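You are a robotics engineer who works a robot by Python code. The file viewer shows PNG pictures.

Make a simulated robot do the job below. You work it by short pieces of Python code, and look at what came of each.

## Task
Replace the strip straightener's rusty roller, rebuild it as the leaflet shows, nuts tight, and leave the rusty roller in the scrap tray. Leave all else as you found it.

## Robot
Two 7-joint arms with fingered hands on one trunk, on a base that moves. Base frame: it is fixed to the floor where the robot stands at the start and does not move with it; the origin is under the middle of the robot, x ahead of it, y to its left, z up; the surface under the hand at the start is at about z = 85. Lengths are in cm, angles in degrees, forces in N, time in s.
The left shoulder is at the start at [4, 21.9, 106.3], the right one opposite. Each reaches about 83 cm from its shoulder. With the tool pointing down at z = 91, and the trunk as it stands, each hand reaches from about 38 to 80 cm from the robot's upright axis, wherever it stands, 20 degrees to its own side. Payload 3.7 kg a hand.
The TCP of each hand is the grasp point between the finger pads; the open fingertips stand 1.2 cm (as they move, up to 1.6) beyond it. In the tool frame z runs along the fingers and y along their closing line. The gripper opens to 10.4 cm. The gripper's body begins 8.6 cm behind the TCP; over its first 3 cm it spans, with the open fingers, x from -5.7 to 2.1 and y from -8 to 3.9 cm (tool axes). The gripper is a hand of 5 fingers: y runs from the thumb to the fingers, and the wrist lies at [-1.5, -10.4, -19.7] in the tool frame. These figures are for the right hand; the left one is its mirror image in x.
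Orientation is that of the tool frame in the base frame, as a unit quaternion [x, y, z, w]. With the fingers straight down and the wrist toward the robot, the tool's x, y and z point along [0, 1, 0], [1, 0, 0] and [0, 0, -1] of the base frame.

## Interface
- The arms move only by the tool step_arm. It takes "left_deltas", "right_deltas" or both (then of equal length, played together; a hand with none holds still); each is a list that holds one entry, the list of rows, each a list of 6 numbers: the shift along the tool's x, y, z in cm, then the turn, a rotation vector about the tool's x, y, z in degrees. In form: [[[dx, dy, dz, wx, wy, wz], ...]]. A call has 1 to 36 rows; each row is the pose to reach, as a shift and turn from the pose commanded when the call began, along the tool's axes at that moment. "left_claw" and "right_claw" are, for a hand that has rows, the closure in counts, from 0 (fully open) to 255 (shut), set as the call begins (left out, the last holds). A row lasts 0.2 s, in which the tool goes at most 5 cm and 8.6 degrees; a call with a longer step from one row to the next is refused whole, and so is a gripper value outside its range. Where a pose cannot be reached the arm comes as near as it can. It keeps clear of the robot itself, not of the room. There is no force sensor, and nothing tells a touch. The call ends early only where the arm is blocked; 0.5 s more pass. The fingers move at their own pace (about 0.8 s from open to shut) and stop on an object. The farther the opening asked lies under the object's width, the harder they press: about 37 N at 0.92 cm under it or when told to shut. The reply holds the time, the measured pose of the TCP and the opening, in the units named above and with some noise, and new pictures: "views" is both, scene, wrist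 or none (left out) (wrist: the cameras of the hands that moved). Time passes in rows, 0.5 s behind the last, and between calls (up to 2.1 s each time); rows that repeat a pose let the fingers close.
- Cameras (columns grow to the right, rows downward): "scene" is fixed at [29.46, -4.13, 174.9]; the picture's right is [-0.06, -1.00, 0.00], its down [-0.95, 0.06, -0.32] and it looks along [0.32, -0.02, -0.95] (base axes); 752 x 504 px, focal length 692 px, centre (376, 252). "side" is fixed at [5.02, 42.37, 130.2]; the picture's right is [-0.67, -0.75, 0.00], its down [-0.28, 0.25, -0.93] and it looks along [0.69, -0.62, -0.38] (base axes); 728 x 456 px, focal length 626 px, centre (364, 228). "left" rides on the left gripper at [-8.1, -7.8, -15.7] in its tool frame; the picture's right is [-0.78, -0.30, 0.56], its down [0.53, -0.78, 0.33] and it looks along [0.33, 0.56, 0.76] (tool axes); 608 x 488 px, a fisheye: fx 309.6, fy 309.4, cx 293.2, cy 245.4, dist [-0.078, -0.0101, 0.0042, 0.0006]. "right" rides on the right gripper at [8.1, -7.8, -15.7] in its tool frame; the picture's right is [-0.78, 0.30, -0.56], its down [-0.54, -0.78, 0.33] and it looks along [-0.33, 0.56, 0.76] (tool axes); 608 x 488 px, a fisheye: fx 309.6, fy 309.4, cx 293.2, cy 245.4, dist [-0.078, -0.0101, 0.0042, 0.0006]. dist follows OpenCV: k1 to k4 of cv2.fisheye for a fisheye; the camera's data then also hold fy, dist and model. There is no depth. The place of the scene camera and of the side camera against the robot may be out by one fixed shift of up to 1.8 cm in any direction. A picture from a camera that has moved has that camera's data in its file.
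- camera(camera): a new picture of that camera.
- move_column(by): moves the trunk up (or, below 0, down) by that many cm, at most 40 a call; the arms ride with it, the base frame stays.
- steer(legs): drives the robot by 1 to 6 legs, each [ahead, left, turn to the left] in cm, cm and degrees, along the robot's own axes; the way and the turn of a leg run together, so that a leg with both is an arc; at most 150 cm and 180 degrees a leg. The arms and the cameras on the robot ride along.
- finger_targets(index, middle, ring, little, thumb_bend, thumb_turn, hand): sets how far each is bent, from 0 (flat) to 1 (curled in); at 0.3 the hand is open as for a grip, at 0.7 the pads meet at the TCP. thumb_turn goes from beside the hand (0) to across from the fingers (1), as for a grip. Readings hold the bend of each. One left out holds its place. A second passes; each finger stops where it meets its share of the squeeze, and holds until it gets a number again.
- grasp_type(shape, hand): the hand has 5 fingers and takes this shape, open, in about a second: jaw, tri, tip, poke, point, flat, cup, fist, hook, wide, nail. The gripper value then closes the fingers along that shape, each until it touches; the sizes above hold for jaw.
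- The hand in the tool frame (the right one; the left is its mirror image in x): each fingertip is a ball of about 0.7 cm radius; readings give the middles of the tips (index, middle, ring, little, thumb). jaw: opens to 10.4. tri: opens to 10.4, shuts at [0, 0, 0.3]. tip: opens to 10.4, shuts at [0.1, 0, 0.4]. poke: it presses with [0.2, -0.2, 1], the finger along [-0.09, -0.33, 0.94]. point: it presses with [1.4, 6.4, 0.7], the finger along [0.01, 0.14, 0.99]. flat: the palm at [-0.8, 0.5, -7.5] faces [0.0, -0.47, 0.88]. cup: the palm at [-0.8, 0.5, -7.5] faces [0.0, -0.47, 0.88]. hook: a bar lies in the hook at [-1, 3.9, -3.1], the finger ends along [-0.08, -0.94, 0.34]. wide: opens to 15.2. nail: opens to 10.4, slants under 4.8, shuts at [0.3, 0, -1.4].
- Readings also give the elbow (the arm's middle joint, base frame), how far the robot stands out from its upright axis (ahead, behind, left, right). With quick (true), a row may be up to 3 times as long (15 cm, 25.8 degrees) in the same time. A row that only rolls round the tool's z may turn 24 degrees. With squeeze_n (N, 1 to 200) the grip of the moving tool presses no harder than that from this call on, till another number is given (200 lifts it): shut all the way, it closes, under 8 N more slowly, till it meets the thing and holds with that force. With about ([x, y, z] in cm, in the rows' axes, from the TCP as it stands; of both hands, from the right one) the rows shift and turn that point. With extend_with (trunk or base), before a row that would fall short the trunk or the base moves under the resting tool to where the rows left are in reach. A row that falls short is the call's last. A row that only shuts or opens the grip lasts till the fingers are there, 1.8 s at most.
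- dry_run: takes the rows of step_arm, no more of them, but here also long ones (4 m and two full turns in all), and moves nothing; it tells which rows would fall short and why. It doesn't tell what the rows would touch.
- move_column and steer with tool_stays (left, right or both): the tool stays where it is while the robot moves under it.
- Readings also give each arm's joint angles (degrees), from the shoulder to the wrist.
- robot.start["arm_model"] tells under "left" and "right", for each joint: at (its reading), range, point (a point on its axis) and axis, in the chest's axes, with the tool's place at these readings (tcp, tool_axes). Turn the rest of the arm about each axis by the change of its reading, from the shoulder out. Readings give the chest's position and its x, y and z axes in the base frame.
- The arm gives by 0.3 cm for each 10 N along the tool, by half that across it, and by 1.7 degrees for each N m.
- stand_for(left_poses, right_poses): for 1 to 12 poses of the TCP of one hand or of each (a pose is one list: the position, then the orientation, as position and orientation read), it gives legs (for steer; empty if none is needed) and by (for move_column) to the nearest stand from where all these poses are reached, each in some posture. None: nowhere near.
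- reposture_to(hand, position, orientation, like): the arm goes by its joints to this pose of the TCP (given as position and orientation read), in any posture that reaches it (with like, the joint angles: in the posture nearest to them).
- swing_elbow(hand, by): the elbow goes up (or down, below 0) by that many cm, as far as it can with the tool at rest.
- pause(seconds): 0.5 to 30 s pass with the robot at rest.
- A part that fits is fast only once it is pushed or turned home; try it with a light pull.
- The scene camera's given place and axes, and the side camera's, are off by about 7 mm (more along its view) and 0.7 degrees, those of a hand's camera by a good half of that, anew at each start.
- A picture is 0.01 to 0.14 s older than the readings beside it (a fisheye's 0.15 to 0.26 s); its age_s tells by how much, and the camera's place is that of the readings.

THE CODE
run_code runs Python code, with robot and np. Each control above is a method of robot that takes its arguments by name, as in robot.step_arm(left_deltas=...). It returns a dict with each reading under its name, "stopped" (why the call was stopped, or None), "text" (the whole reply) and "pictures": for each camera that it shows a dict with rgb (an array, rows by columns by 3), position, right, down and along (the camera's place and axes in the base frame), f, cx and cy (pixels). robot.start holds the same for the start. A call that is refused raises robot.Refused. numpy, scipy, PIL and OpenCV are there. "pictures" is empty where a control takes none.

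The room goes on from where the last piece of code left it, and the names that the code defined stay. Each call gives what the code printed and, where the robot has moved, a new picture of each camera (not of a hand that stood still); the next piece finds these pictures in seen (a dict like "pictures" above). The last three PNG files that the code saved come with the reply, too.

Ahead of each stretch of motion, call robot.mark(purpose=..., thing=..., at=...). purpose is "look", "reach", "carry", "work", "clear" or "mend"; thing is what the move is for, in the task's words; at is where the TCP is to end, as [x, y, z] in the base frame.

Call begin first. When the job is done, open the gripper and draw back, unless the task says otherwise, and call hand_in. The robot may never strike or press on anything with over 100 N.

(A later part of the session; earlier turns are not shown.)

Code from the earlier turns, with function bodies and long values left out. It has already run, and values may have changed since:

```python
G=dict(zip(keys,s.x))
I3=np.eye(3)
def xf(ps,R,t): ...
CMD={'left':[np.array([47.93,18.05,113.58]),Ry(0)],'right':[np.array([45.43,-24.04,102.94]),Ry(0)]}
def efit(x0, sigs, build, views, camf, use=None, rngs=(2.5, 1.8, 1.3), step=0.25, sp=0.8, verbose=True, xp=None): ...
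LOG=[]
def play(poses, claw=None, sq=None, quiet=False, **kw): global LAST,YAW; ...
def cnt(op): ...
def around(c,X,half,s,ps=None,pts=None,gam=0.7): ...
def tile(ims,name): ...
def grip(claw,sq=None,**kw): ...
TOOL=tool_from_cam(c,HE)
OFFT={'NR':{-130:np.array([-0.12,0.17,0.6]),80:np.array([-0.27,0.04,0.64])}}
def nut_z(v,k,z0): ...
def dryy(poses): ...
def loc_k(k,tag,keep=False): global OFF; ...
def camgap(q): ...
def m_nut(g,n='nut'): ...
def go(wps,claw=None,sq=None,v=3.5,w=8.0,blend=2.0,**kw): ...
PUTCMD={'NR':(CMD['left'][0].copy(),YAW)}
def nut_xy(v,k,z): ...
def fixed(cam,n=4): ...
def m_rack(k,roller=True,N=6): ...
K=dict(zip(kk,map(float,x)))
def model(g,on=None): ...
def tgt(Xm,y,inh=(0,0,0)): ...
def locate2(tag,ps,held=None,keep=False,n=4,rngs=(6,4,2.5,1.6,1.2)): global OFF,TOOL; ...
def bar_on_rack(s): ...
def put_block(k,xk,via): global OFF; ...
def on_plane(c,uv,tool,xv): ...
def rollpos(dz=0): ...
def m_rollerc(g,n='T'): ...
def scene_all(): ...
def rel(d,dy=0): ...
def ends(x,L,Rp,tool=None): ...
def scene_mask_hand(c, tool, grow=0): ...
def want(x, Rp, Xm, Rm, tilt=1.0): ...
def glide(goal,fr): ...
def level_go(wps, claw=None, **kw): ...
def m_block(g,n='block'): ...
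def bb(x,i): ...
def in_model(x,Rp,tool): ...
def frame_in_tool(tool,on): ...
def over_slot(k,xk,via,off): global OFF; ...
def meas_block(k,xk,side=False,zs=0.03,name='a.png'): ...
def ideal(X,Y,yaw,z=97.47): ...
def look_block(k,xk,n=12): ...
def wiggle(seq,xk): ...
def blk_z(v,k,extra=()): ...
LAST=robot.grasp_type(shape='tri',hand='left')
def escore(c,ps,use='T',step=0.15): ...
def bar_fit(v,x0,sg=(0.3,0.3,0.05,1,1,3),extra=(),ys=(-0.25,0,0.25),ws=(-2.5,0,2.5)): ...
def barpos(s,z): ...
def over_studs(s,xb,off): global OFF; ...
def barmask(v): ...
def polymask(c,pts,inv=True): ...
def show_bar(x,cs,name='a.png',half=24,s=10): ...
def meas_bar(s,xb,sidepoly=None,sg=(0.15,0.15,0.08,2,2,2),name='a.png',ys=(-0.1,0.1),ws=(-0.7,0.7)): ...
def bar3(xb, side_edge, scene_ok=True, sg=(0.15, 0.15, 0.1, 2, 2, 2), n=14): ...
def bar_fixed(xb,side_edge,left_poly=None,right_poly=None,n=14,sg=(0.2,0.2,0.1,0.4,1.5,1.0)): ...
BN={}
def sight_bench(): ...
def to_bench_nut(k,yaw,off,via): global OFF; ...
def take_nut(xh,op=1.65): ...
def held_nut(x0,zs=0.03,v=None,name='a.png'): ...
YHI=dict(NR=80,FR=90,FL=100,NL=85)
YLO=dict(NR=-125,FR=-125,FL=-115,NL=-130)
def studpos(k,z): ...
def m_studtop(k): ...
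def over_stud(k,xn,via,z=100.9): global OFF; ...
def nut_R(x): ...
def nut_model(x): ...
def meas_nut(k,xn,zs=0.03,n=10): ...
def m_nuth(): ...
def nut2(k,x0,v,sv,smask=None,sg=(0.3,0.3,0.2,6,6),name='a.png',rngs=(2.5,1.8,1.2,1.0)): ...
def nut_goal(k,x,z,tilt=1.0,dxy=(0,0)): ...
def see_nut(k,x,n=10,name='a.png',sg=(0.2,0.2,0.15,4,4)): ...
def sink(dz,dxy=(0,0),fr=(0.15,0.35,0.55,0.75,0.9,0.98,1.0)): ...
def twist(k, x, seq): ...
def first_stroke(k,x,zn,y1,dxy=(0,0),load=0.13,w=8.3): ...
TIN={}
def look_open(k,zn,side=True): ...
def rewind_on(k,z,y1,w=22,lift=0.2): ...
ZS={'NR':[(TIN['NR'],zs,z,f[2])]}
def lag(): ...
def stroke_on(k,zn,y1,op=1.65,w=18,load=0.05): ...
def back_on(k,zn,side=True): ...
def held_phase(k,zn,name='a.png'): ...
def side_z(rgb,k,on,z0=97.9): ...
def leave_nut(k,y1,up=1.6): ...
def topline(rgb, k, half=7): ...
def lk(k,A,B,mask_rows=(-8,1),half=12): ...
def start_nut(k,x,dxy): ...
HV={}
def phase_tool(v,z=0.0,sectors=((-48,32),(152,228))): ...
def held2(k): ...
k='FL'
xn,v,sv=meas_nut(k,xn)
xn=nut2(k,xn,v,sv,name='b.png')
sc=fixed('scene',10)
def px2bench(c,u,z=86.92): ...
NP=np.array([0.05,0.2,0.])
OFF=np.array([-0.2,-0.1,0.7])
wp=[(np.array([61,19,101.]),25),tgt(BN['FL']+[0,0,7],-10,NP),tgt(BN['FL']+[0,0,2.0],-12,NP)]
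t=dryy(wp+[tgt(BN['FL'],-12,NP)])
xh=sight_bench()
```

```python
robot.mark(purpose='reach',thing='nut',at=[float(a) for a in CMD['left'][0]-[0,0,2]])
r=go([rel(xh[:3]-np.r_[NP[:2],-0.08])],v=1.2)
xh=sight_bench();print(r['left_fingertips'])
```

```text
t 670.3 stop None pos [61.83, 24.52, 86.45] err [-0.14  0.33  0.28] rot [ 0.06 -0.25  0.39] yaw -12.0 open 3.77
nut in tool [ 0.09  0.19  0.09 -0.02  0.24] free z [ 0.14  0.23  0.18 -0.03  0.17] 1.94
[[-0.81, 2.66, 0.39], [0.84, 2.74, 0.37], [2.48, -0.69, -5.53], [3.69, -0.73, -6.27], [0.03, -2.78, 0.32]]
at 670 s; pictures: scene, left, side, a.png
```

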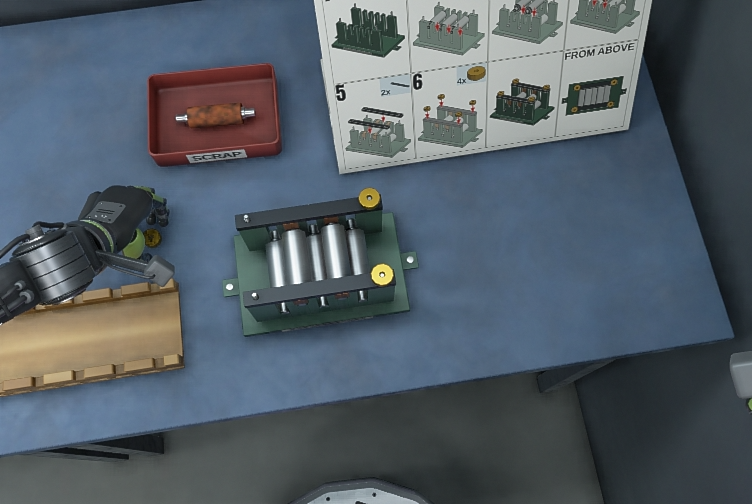

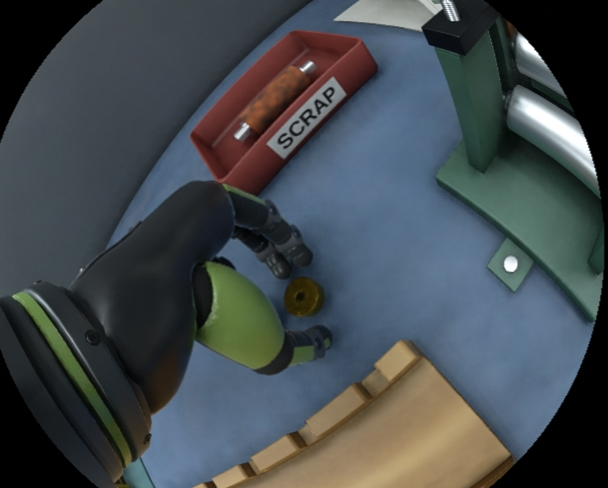

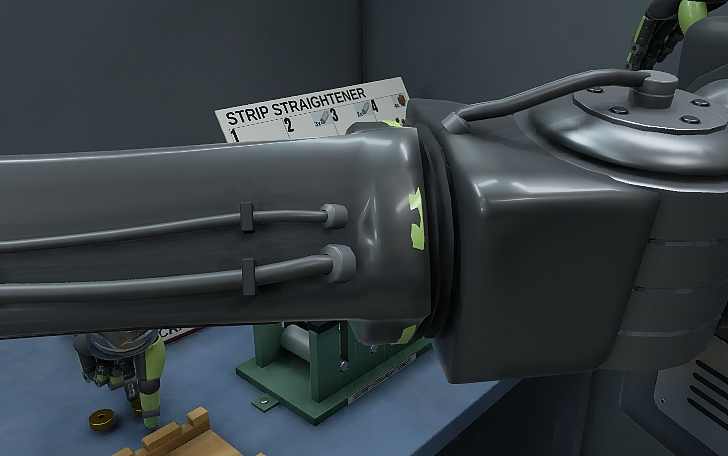

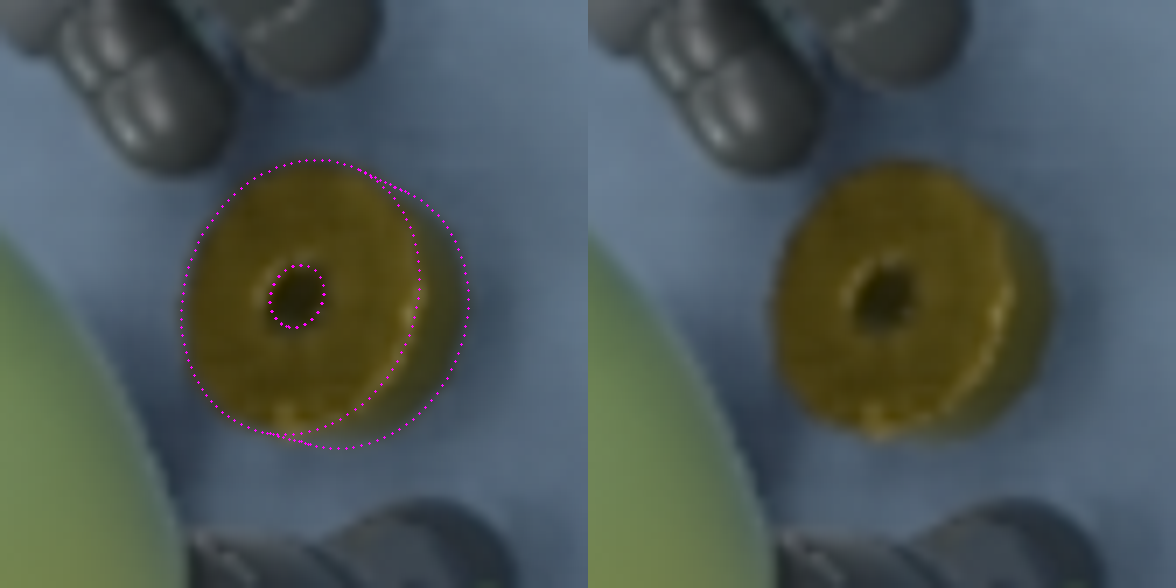

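```python
v=locate2('bench',model(G)+m_rack(K,roller=False),n=8);print(((BN['FL']-TOOL[0])@TOOL[1]).round(2))
print({kk:PUTCMD[kk][0] for kk in PUTCMD},[(l[2]['time_s'],l[2]['left_position'],l[2]['left_opening']) for l in LOG if l[2]['left_position'][2]<86.9 and l[2].get('left_shape')=='tri'])
```

```text
bench tool [61.73 23.92 87.15] OFF [-0.23 -0.27  0.98] rot [ 0.18 -0.21  0.12] -read [-0.1 -0.6  0.7] sd 0.024
[0.23 0.13 0.23]
{'NR': array([ 47.45      , -18.22      ,  86.53695838]), 'FR': array([ 63.  , -18.18,  86.1 ]), 'FL': array([65.03906561, 19.60127517, 86.17      ]), 'NL': array([62.84906561, 25.58127517, 86.2       ])} [(82.8, [47.2, -18.16, 86.87], 1.82), (155.7, [62.75, -18.07, 86.39], 1.93), (157.2, [62.77, -18.14, 86.34], 3.97), (225.9, [64.92, 19.67, 86.41], 2.11), (227.8, [64.93, 19.63, 86.41], 3.96), (298.3, [62.69, 25.56, 86.49], 2.02), (299.6, [62.77, 25.7, 86.35], 4.05), (476.8, [47.3, -18.38, 86.5], 4.04), (478.1, [47.26, -18.4, 86.45], 1.95), (570.3, [62.87, -17.97, 86.23], 4.1), (571.6, [62.86, -18.0, 86.24], 1.77), (658.0, [64.88, 19.32, 86.37], 4.09), (659.1, [64.87, 19.32, 86.36], 1.32), (670.3, [61.83, 24.52, 86.45], 3.77)]
at 670 s; pictures: none, as the robot has not moved
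```

```python
r=go([rel([0.09,0.04,0.3])],v=1.0)
r=grip(cnt(2.3));r=grip(cnt(1.7))
v=locate2('bench',model(G)+m_rack(K,roller=False),n=8);z=TOOL[0][2]-86.92
xn=held_nut(np.r_[0.1,0.25,z,0,0],v=v)
```

```text
t 671.6 stop None pos [61.87, 24.43, 86.2] err [-0.16  0.16  0.33] rot [ 0.16 -0.02  0.23] yaw -12.0 open 4.05
t 672.7 stop None pos [61.85, 24.43, 86.16] err [-0.18  0.16  0.29] rot [ 0.06 -0.25  0.14] yaw -12.0 open 2.1
   tips [[-0.9, 1.78, 0.26], [0.89, 1.61, 0.31], [-0.14, -1.51, 0.18]]
t 673.4 stop None pos [61.8, 24.42, 86.15] err [-0.23  0.15  0.28] rot [ 0.07 -0.09  0.23] yaw -12.0 open 2.19
   tips [[-0.84, 1.64, 0.31], [0.91, 1.71, 0.3], [-0.14, -1.51, 0.18]]
bench tool [61.7  23.94 86.87] OFF [-0.33 -0.33  1.  ] rot [ 0.2  -0.25  0.2 ] -read [-0.1  -0.48  0.72] sd 0.024
held nut [ 0.13  0.34 -0.05 -0.85  2.72] sd [0.02 0.02 0.03 1.74 1.01] free z [ 0.1   0.31 -0.12 -1.03  2.32] 2.0
at 673 s; pictures: scene, left, side, a.png
```

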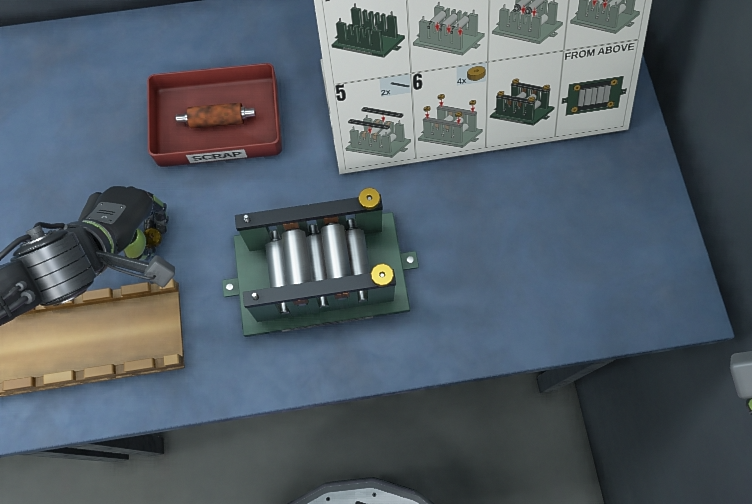

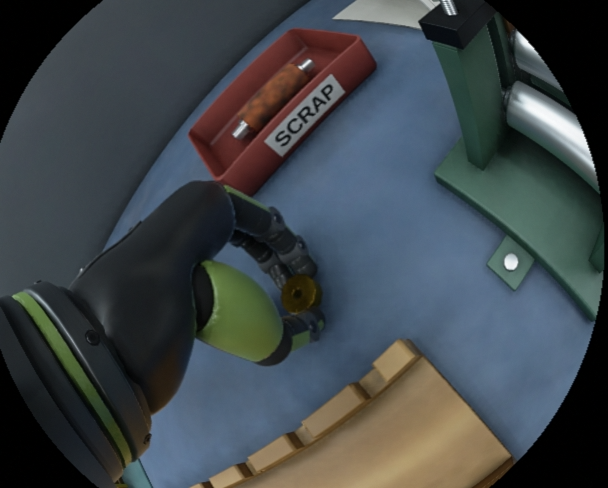

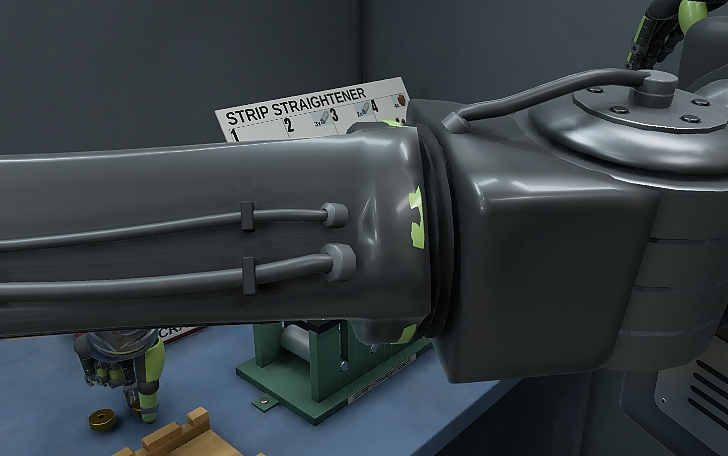

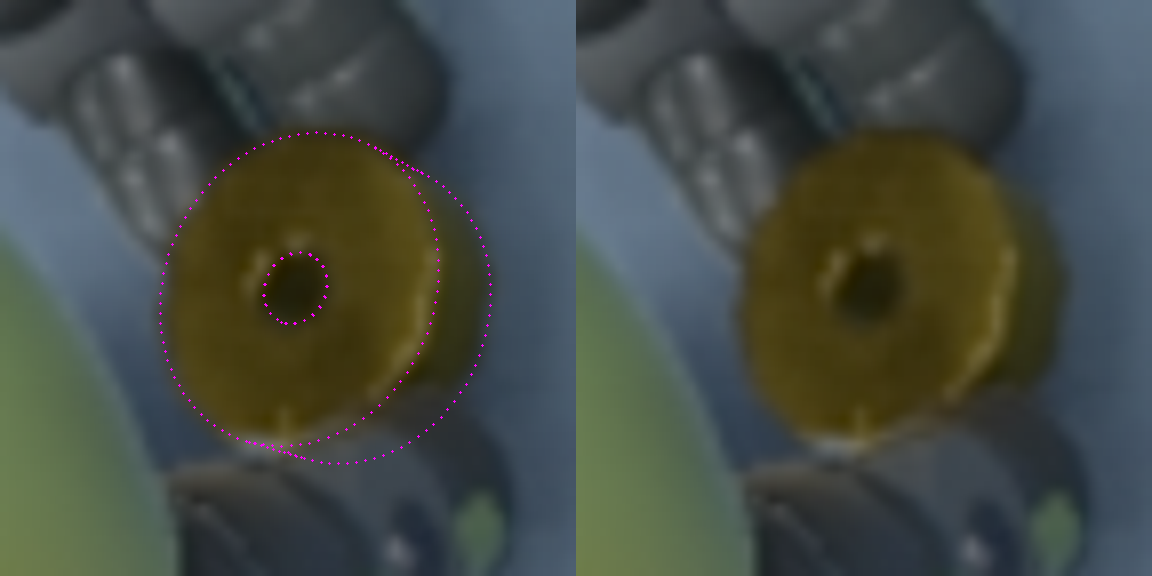

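```python
k='FL';xn=np.array([0.12,0.22,-0.08,0,0]);OFFT['FL'][100]=np.array([-0.27,-0.18,0.57])
over_stud(k,xn,[(np.array([62,18.5,101.]),25)],z=99.9)
xn,v,sv=meas_nut(k,xn);xn=nut2(k,xn,v,sv,name='b.png')
```

```text
t 678.6 stop None pos [60.19, 9.56, 99.45] err [-0.1   0.05  0.1 ] rot [ 0.37 -0.31  0.21] yaw 100.0 open 2.01
[45.83, 23.36, 127.27] [[-0.78, 1.62, 0.46], [0.93, 1.6, 0.32], [2.6, -0.36, -6.59], [3.7, -0.56, -6.95], [-0.16, -1.57, 0.21]]
nut tool [60.1   9.41 99.9 ] OFF [-0.19 -0.1   0.55] rot [0.55 0.05 0.11] -read [-0.09 -0.15  0.45] sd 0.039
held nut [ 0.03  0.27 -0.08  0.88  2.  ] sd [0.02 0.02 0.03 1.52 0.81] free z [ 0.01  0.25 -0.13  1.31  1.87] 1.67
  top [ 0.17  0.13 99.99] bottom [ 0.13  0.12 98.64] axis [0.033 0.008 0.999]
nut [-0.02  0.16 -0.23  1.74 -0.62] sd [0.01 0.01 0.01 0.64 0.43] top [0.23, 0.02, 100.13] bottom [0.25, -0.01, 98.78] axis [-0.013  0.02   1.   ]
at 679 s; pictures: scene, left, side, a.png, b.png
```

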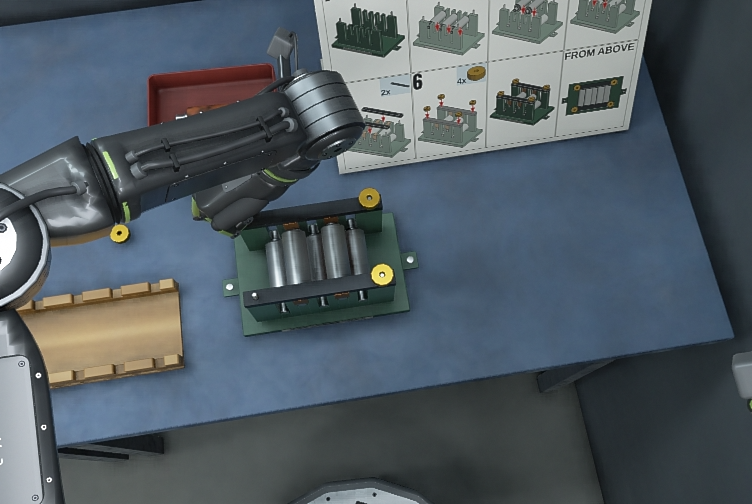

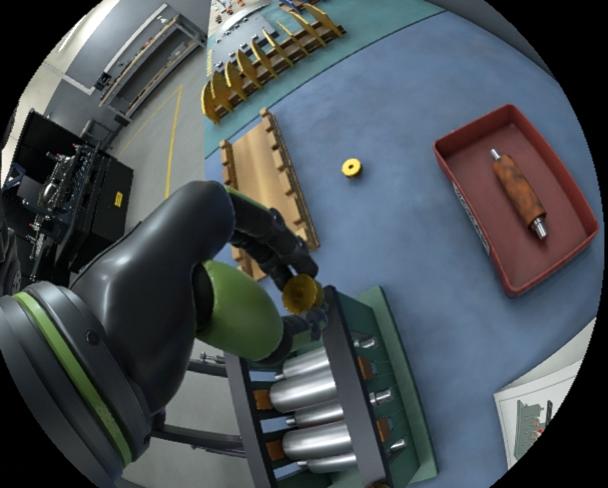

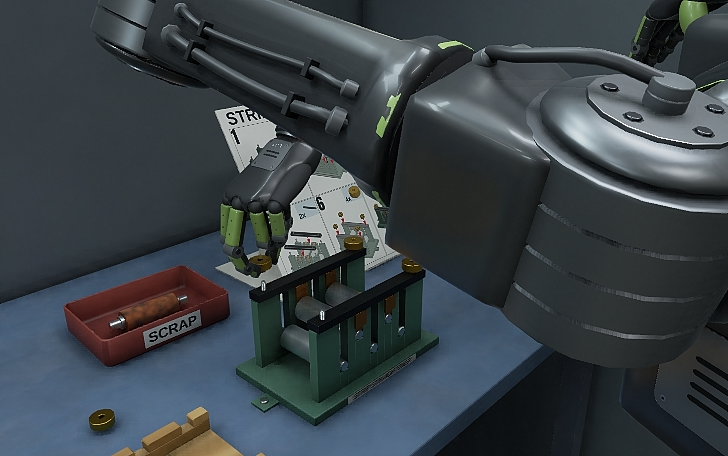

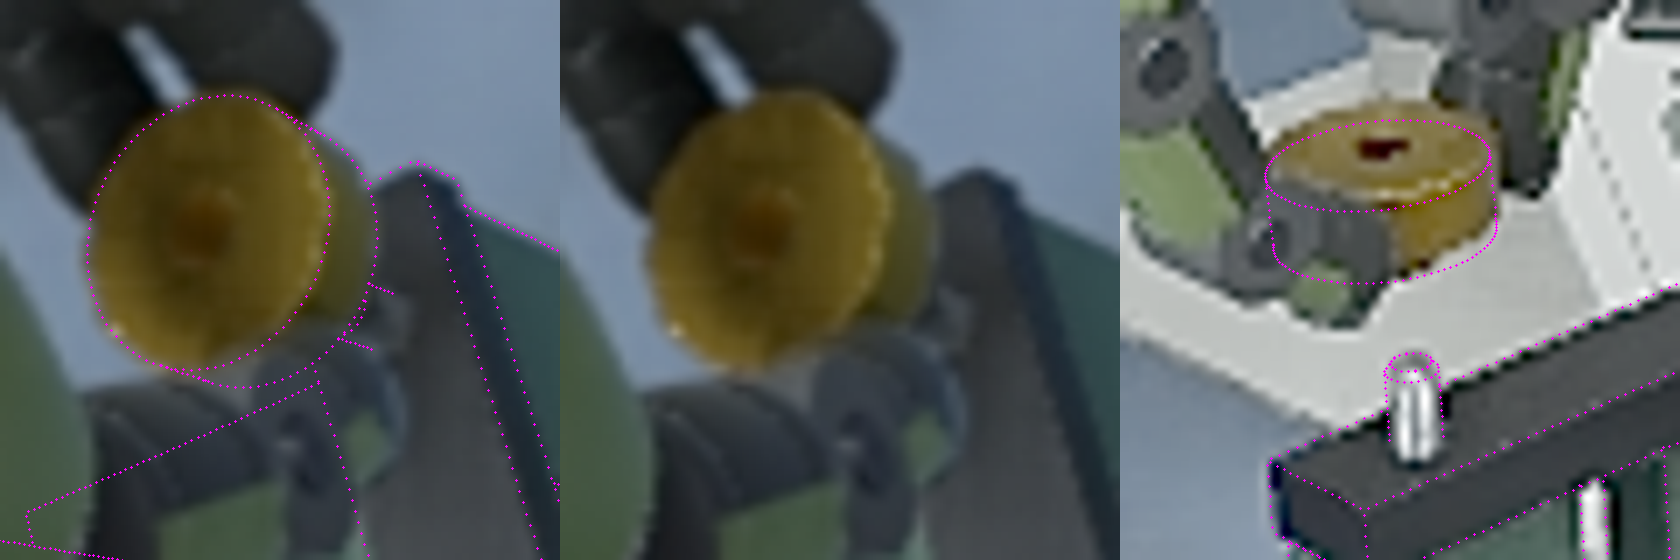

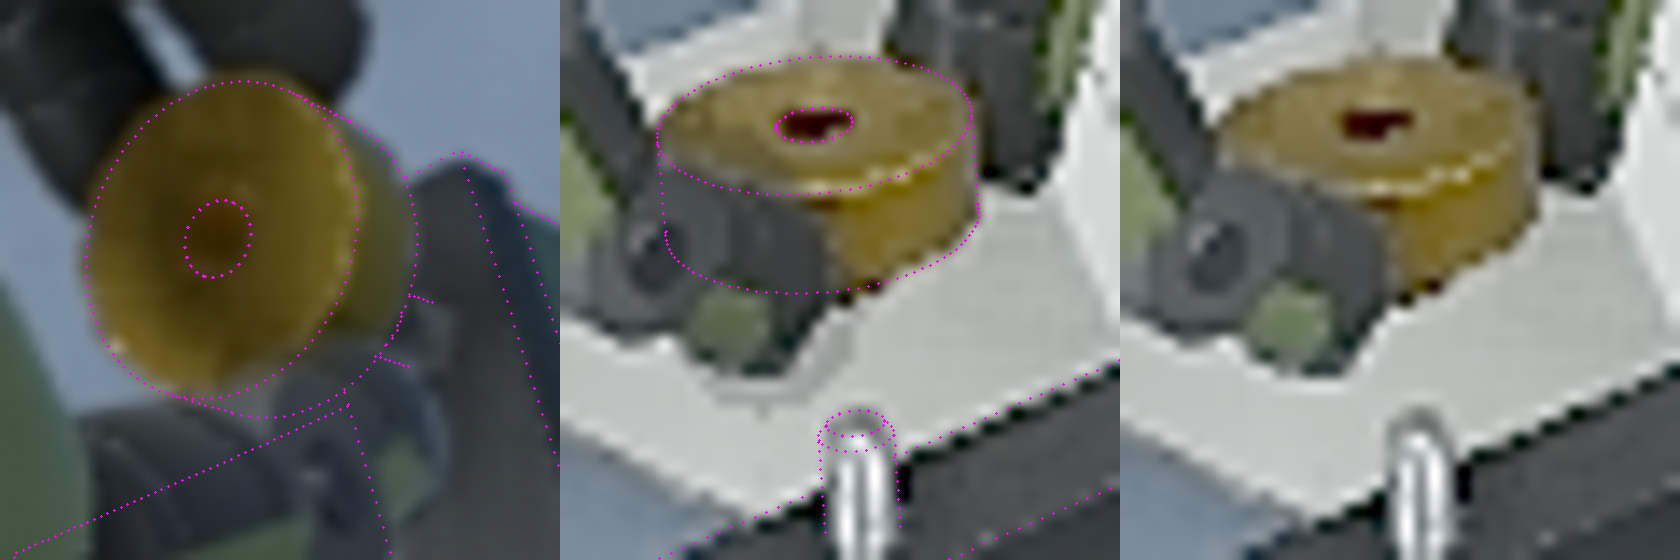

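```python
goal=nut_goal(k,xn,99.03,0.0);print(goal[0]-CMD['left'][0])
r=play(glide(goal,(0.35,0.75,0.96,1.0)))
xn,v,sv=see_nut(k,xn,n=14)
```

```text
[-0.24765933 -0.01436755 -1.09814401]
t 679.6 stop None pos [59.99, 9.67, 98.29] err [-0.06  0.18  0.04] rot [ 0.37 -0.31  0.21] yaw 100.0 open 2.0
nut tool [59.9   9.42 98.93] OFF [-0.15 -0.08  0.68] rot [0.52 0.04 0.09] -read [-0.09 -0.25  0.64] sd 0.036
nut [ 0.05  0.17 -0.09  1.1  -0.02] sd [0.01 0.01 0.01 0.67 0.42] top [-0.05, 0.06, 99.02] bottom [-0.04, 0.04, 97.68] axis [-0.002  0.01   1.   ]
at 680 s; pictures: scene, left, side, a.png
```

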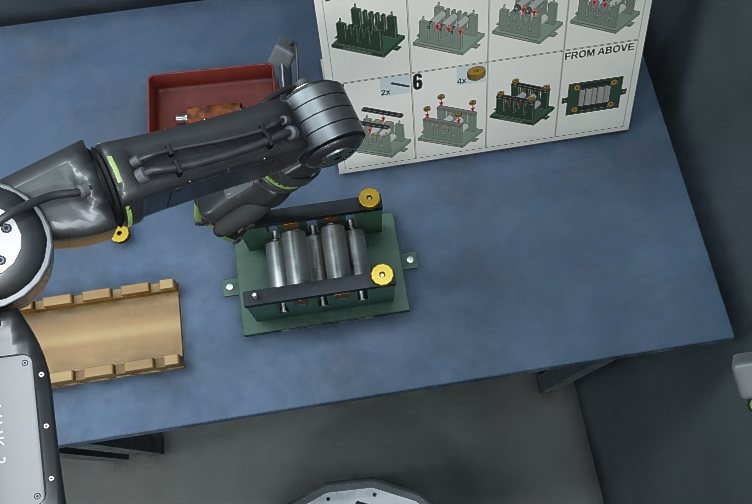

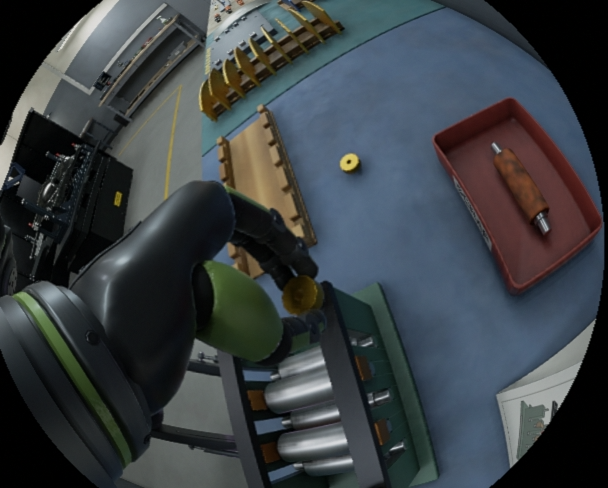

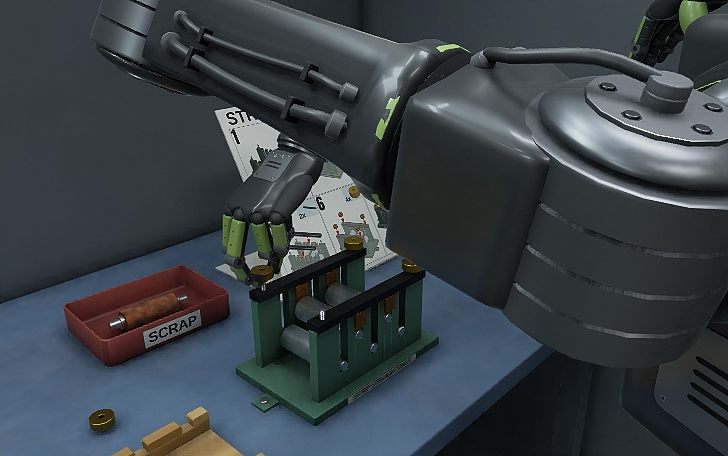

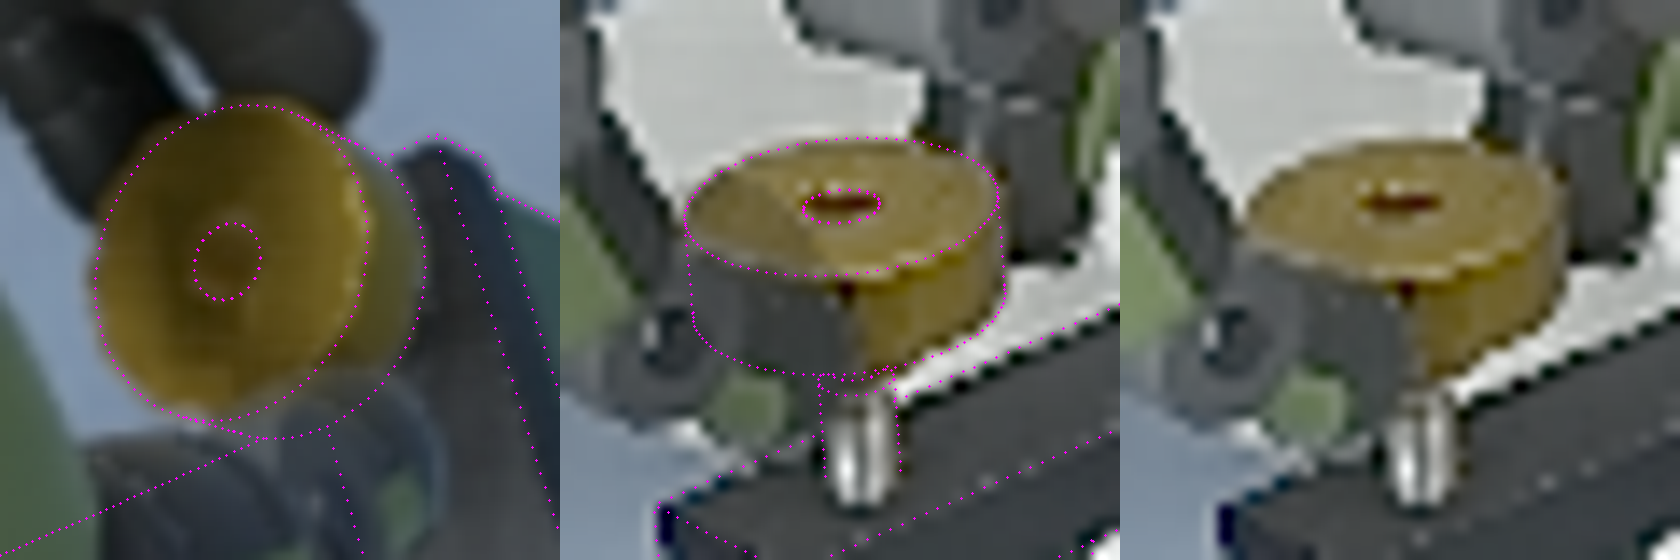

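```python
xn,v,sv=start_nut(k,xn,(0.03,-0.05))
```

```text
t 681.3 stop None pos [59.95, 9.66, 98.15] err [-0.08  0.23  0.33] rot [ 0.09 -0.24  0.18] yaw 80.0 open 1.98
nut tool [59.84  9.34 98.41] OFF [-0.19 -0.09  0.59] rot [0.28 0.17 0.6 ] -read [-0.11 -0.32  0.26] sd 0.027
nut [-0.01  0.14 -0.26 -0.48 -2.23] sd [0.   0.01 0.01 0.56 0.38] top [0.0, -0.05, 98.67] bottom [0.05, -0.04, 97.32] axis [-0.037 -0.003  0.999]
at 681 s; pictures: scene, left, side, a.png
```

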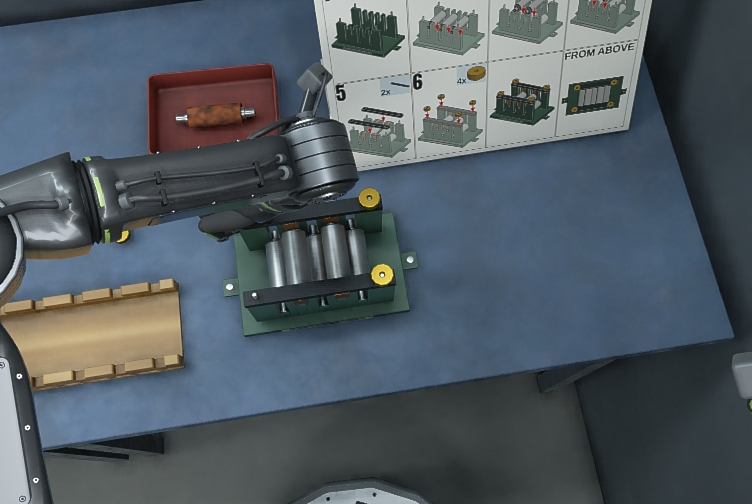

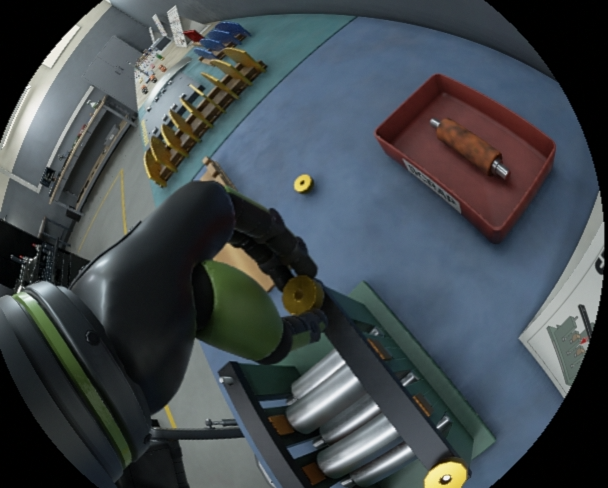

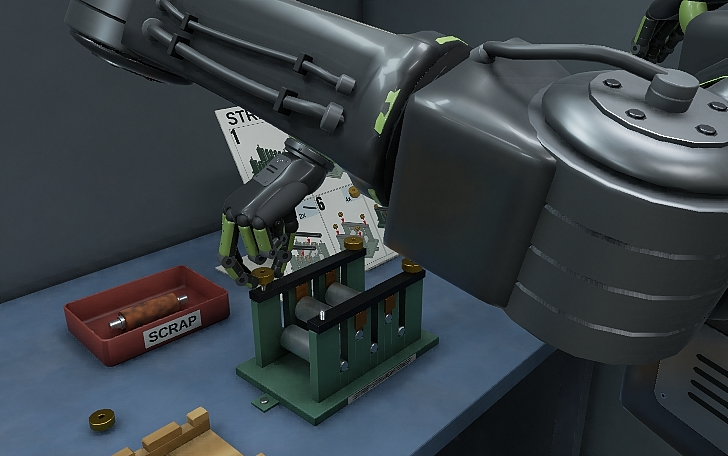

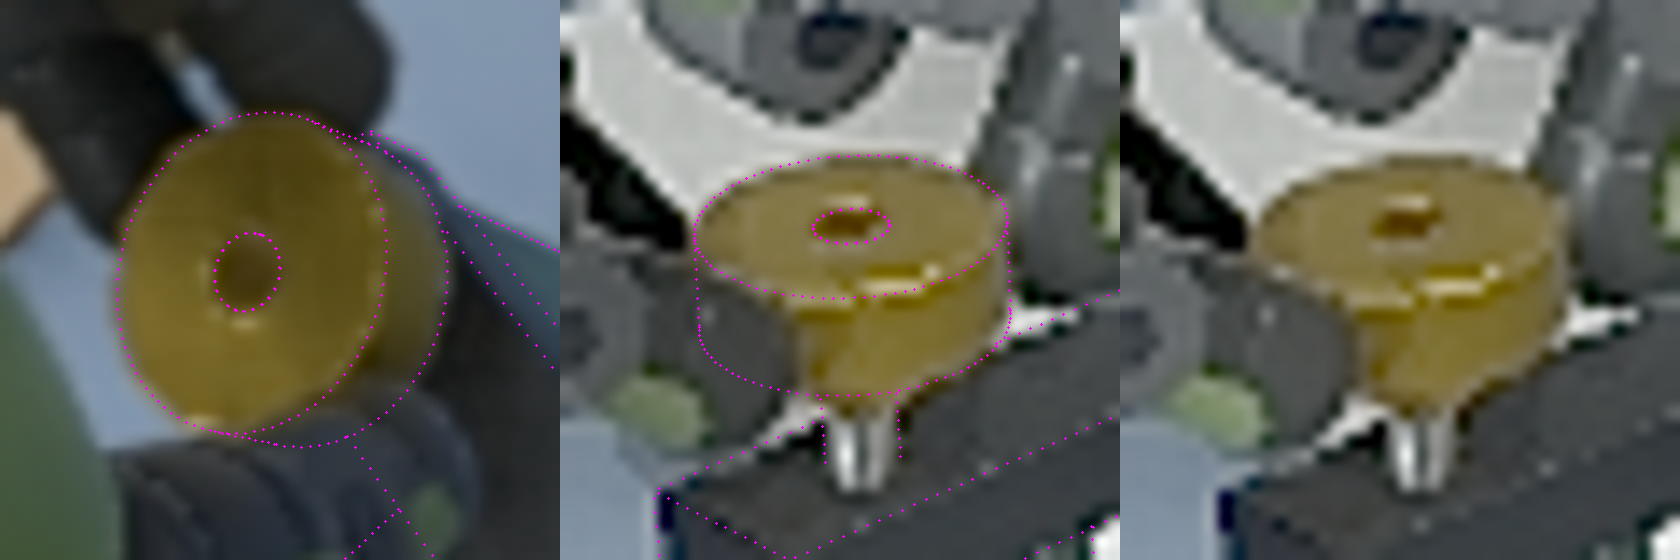

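```python
OFFT['FL']={-115:np.array([-0.17,-0.02,0.62]),100:np.array([-0.2,-0.1,0.6])}
TIN[k]=first_stroke(k,xn,98.62,YLO[k],(-0.03,-0.04),w=14)
v=loc_k(k,'end');e=nut_xy(v,k,98.3);zz=nut_z(v,k,98.3);print('z',round(zz,2),'nut in tool',((e-TOOL[0])@TOOL[1]).round(2),'e',(e-studpos(k,98.3)).round(2),camgap(LAST['left_joint angles']))
assert zz<98.5
OFFT[k][YLO[k]]=0.5*OFFT[k][YLO[k]]+0.5*(OFF-np.r_[(e-studpos(k,98.3))[:2],0.1])
r=play(rewind_on(k,98.2,YHI[k]),cnt(4.0))
z,zs,f=look_open(k,98.3);ZS[k]=[(TIN[k],zs,z,f[2])]
```

```text
t 685.1 stop None pos [60.02, 9.85, 97.55] err [-0.16  0.21  0.18] rot [-0.02 -0.11  0.18] yaw -115.0 open 2.07
end tool [59.95  9.72 97.9 ] OFF [-0.23  0.07  0.53] rot [-0.73  0.05  0.97] -read [-0.07 -0.13  0.35] sd 0.037
z 98.09 nut in tool [-0.1  0.1 -0.4] e [-0.05  0.14 -0.  ] 7.0
t 689.4 stop None pos [60.1, 9.63, 97.67] err [-0.18  0.19  0.07] rot [ 0.35 -0.08  0.21] yaw 100.0 open 4.16
open tool [60.04  9.35 98.18] OFF [-0.25 -0.09  0.58] rot [ 0.5   0.19 -0.72] -read [-0.06 -0.28  0.51] sd 0.036
  open: z hand 98.13 side 98.267 e [ 0.09 -0.05] facet (12, 0.016, 21.7) elbow [46.39, 23.22, 126.15]
at 689 s; pictures: scene, left, side, a.png
```

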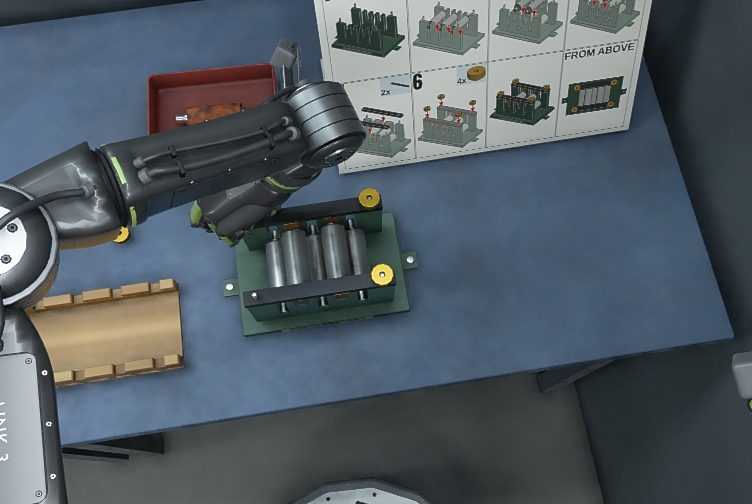

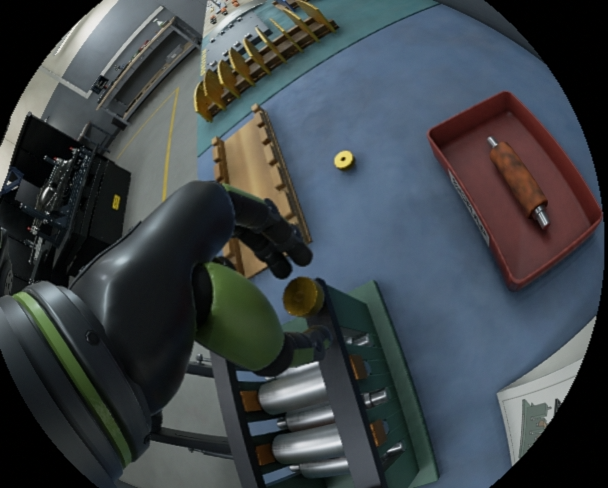

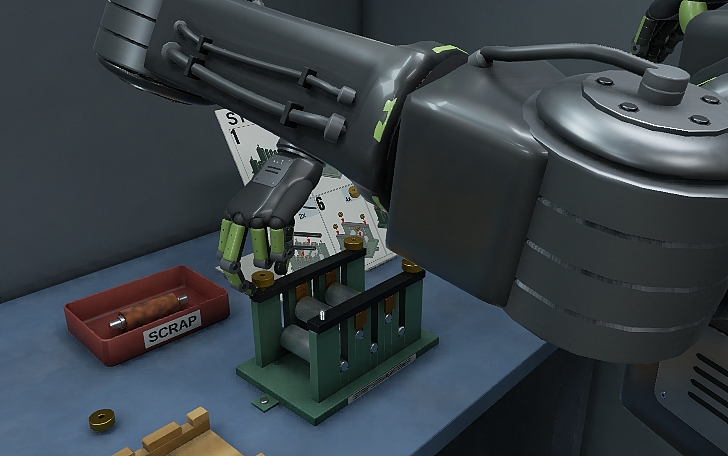

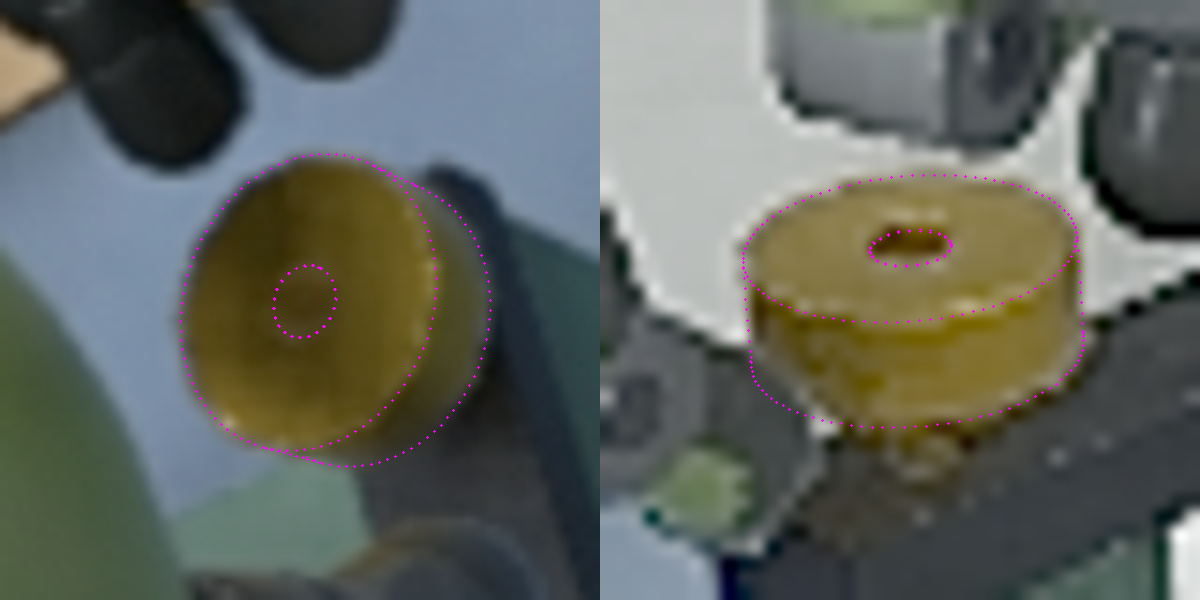

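```python
def back_on(k,zn,side=True,deep=0.08):
    play(rewind_on(k,zn-0.03-deep,YHI[k]),cnt(4.0),quiet=True);z,zs,f=look_open(k,zn,side);ZS[k].append((TIN[k],zs,z,f[2]))
    a,b=ZS[k][-2:];print('  facet step error',round((b[3]-a[3]+(b[0]-a[0])+15)%30-15,1));return z,zs
zn=98.265
for i in range(5):
    zn=stroke_on(k,zn,YLO[k],load=0.1);z,zs=back_on(k,zn);print('  expected',round(zn,3))
    if zs>zn+0.045: break
```

```text
turned 410 lag 0.04 err [-0.09  0.03  0.09] open 2.01 [[-0.89, 1.57, 0.42], [0.93, 1.86, 0.38], [0.12, -1.45, 0.17]]
open tool [60.16  9.34 98.11] OFF [-0.19 -0.06  0.61] rot [ 0.46  0.26 -0.34] -read [-0.01 -0.33  0.53] sd 0.036
  open: z hand 98.053 side 98.214 e [ 0.11 -0.06] facet (12, 0.0185, 15.7) elbow [46.35, 23.34, 126.25]
  facet step error -1.0
  expected 98.205
 turned 625 lag -0.07 err [-0.15  0.11  0.15] open 1.93 [[-0.92, 1.52, 0.26], [0.9, 1.79, 0.42], [-0.08, -1.51, 0.18]]
open tool [60.1   9.21 98.11] OFF [-0.27 -0.16  0.67] rot [0.44 0.27 0.02] -read [-0.12 -0.2   0.52] sd 0.035
  open: z hand 98.017 side 98.162 e [ 0.09 -0.05] facet (12, 0.0074, 14.4) elbow [46.12, 22.72, 127.12]
  facet step error 3.7
  expected 98.146
 turned 840 lag 0.29 err [-0.11  0.23  0.1 ] open 2.15 [[-0.78, 1.53, 0.28], [0.94, 1.94, 0.47], [-0.03, -1.34, 0.09]]
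open tool [60.24  9.36 97.98] OFF [-0.17 -0.06  0.64] rot [ 0.1   0.26 -0.28] -read [-0.14 -0.31  0.46] sd 0.035
  open: z hand 97.963 side 98.094 e [ 0.09 -0.05] facet (12, 0.0106, 6.6) elbow [46.12, 23.03, 126.65]
  facet step error -2.8
  expected 98.086
 turned 1055 lag 0.04 err [-0.19  0.4   0.1 ] open 2.03 [[-0.85, 1.47, 0.29], [0.83, 1.87, 0.37], [-0.08, -1.46, 0.19]]
open tool [60.2   9.27 97.89] OFF [-0.18 -0.1   0.61] rot [ 0.38  0.12 -0.46] -read [ 0.08 -0.31  0.52] sd 0.036
  open: z hand 97.901 side 98.041 e [ 0.09 -0.06] facet (12, 0.01, 7.7) elbow [46.64, 23.34, 126.03]
  facet step error 6.1
  expected 98.026
 turned 1270 lag -0.07 err [-0.22  0.37  0.06] open 1.96 [[-0.79, 1.36, 0.3], [0.87, 1.75, 0.38], [0.11, -1.56, 0.15]]
open tool [60.1   9.35 97.82] OFF [-0.26 -0.03  0.58] rot [0.11 0.17 0.26] -read [-0.1  -0.26  0.35] sd 0.035
  open: z hand 97.822 side 97.982 e [ 0.11 -0.06] facet (12, 0.0042, 29.7) elbow [46.5, 23.3, 125.79]
  facet step error -3.0
  expected 97.966
at 736 s; pictures: scene, left, side, a.png
```

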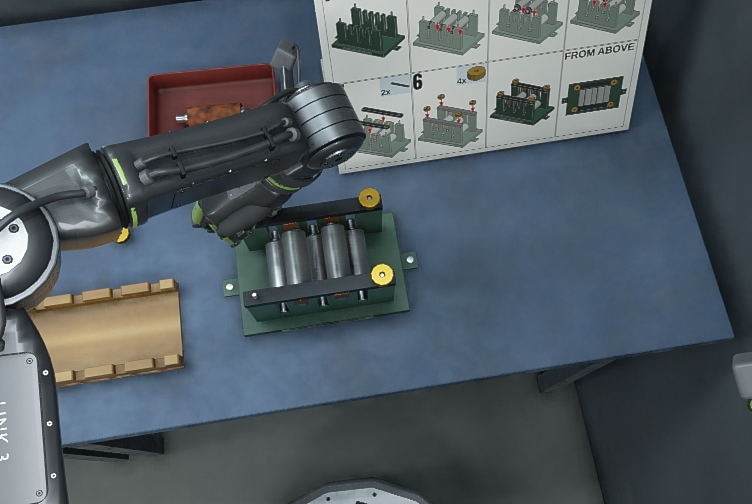

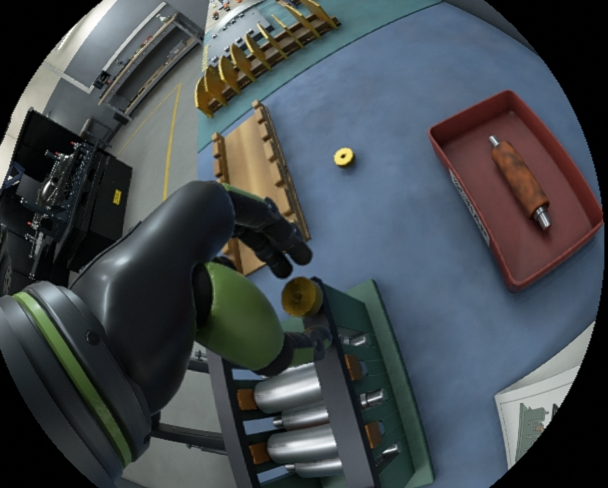

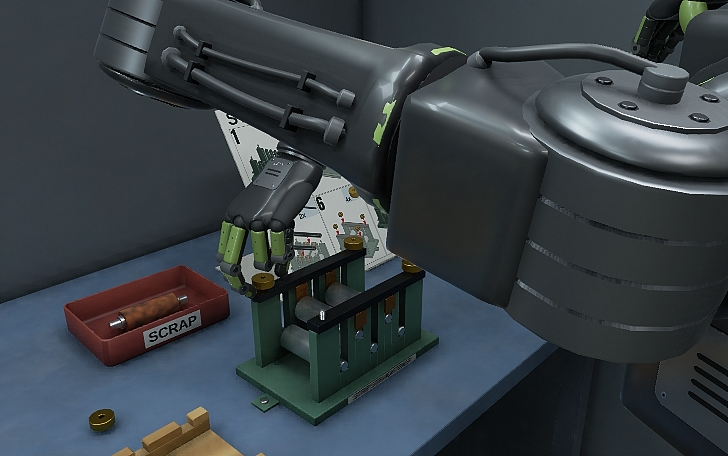

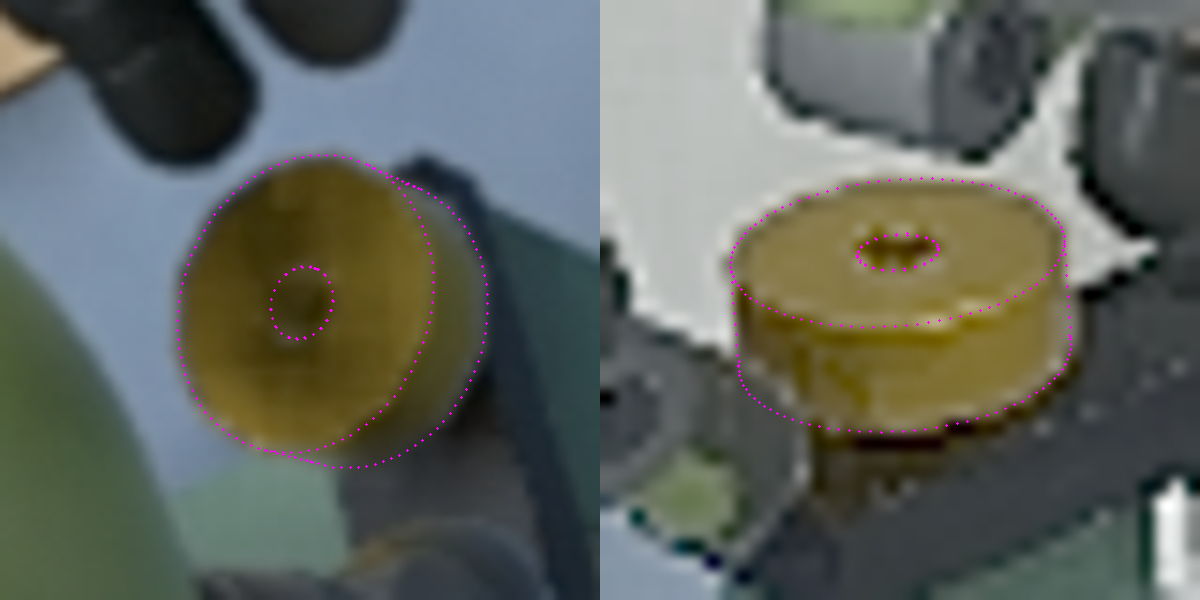

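```python
zn=97.97
r=grip(cnt(1.4));ims=[held2(k)]
for y1 in(-60,-115):
    zn=max(97.92,stroke_on(k,zn,y1,op=None,w=16,load=0.08));ims.append(held2(k))
    if abs(phase_tool(HV[k][-1])[0][0]-phase_tool(HV[k][0])[0][0])>0.4: break
tile(ims,'a.png')
```

```text
t 737.3 stop None pos [60.31, 9.52, 97.32] err [-0.05  0.14  0.09] rot [ 0.13 -0.22  0.21] yaw 100.0 open 1.83
   tips [[-0.83, 1.48, 0.33], [0.98, 1.75, 0.42], [-0.01, -1.62, 0.22]]
  held: nut in tool [0.25 0.19] world phase by sector [(0.017, 6.9), (0.008, 20.1)] yaw mod 30 10.2
 turned 1430 lag -0.09 err [-0.16  0.    0.03] open 1.86 [[-0.96, 1.4, 0.3], [0.94, 1.8, 0.63], [0.04, -1.43, 0.15]]
  held: nut in tool [0.23 0.25] world phase by sector [(0.011, 24.3), (0.039, 6.8)] yaw mod 30 29.9
 turned 1485 lag -0.29 err [-0.22  0.11  0.15] open 1.85 [[-0.96, 1.4, 0.3], [0.74, 1.75, 0.51], [0.13, -1.5, 0.24]]
  held: nut in tool [0.31 0.19] world phase by sector [(0.011, 0.5), (0.014, 6.3)] yaw mod 30 4.7
at 744 s; pictures: scene, left, side, a.png
```

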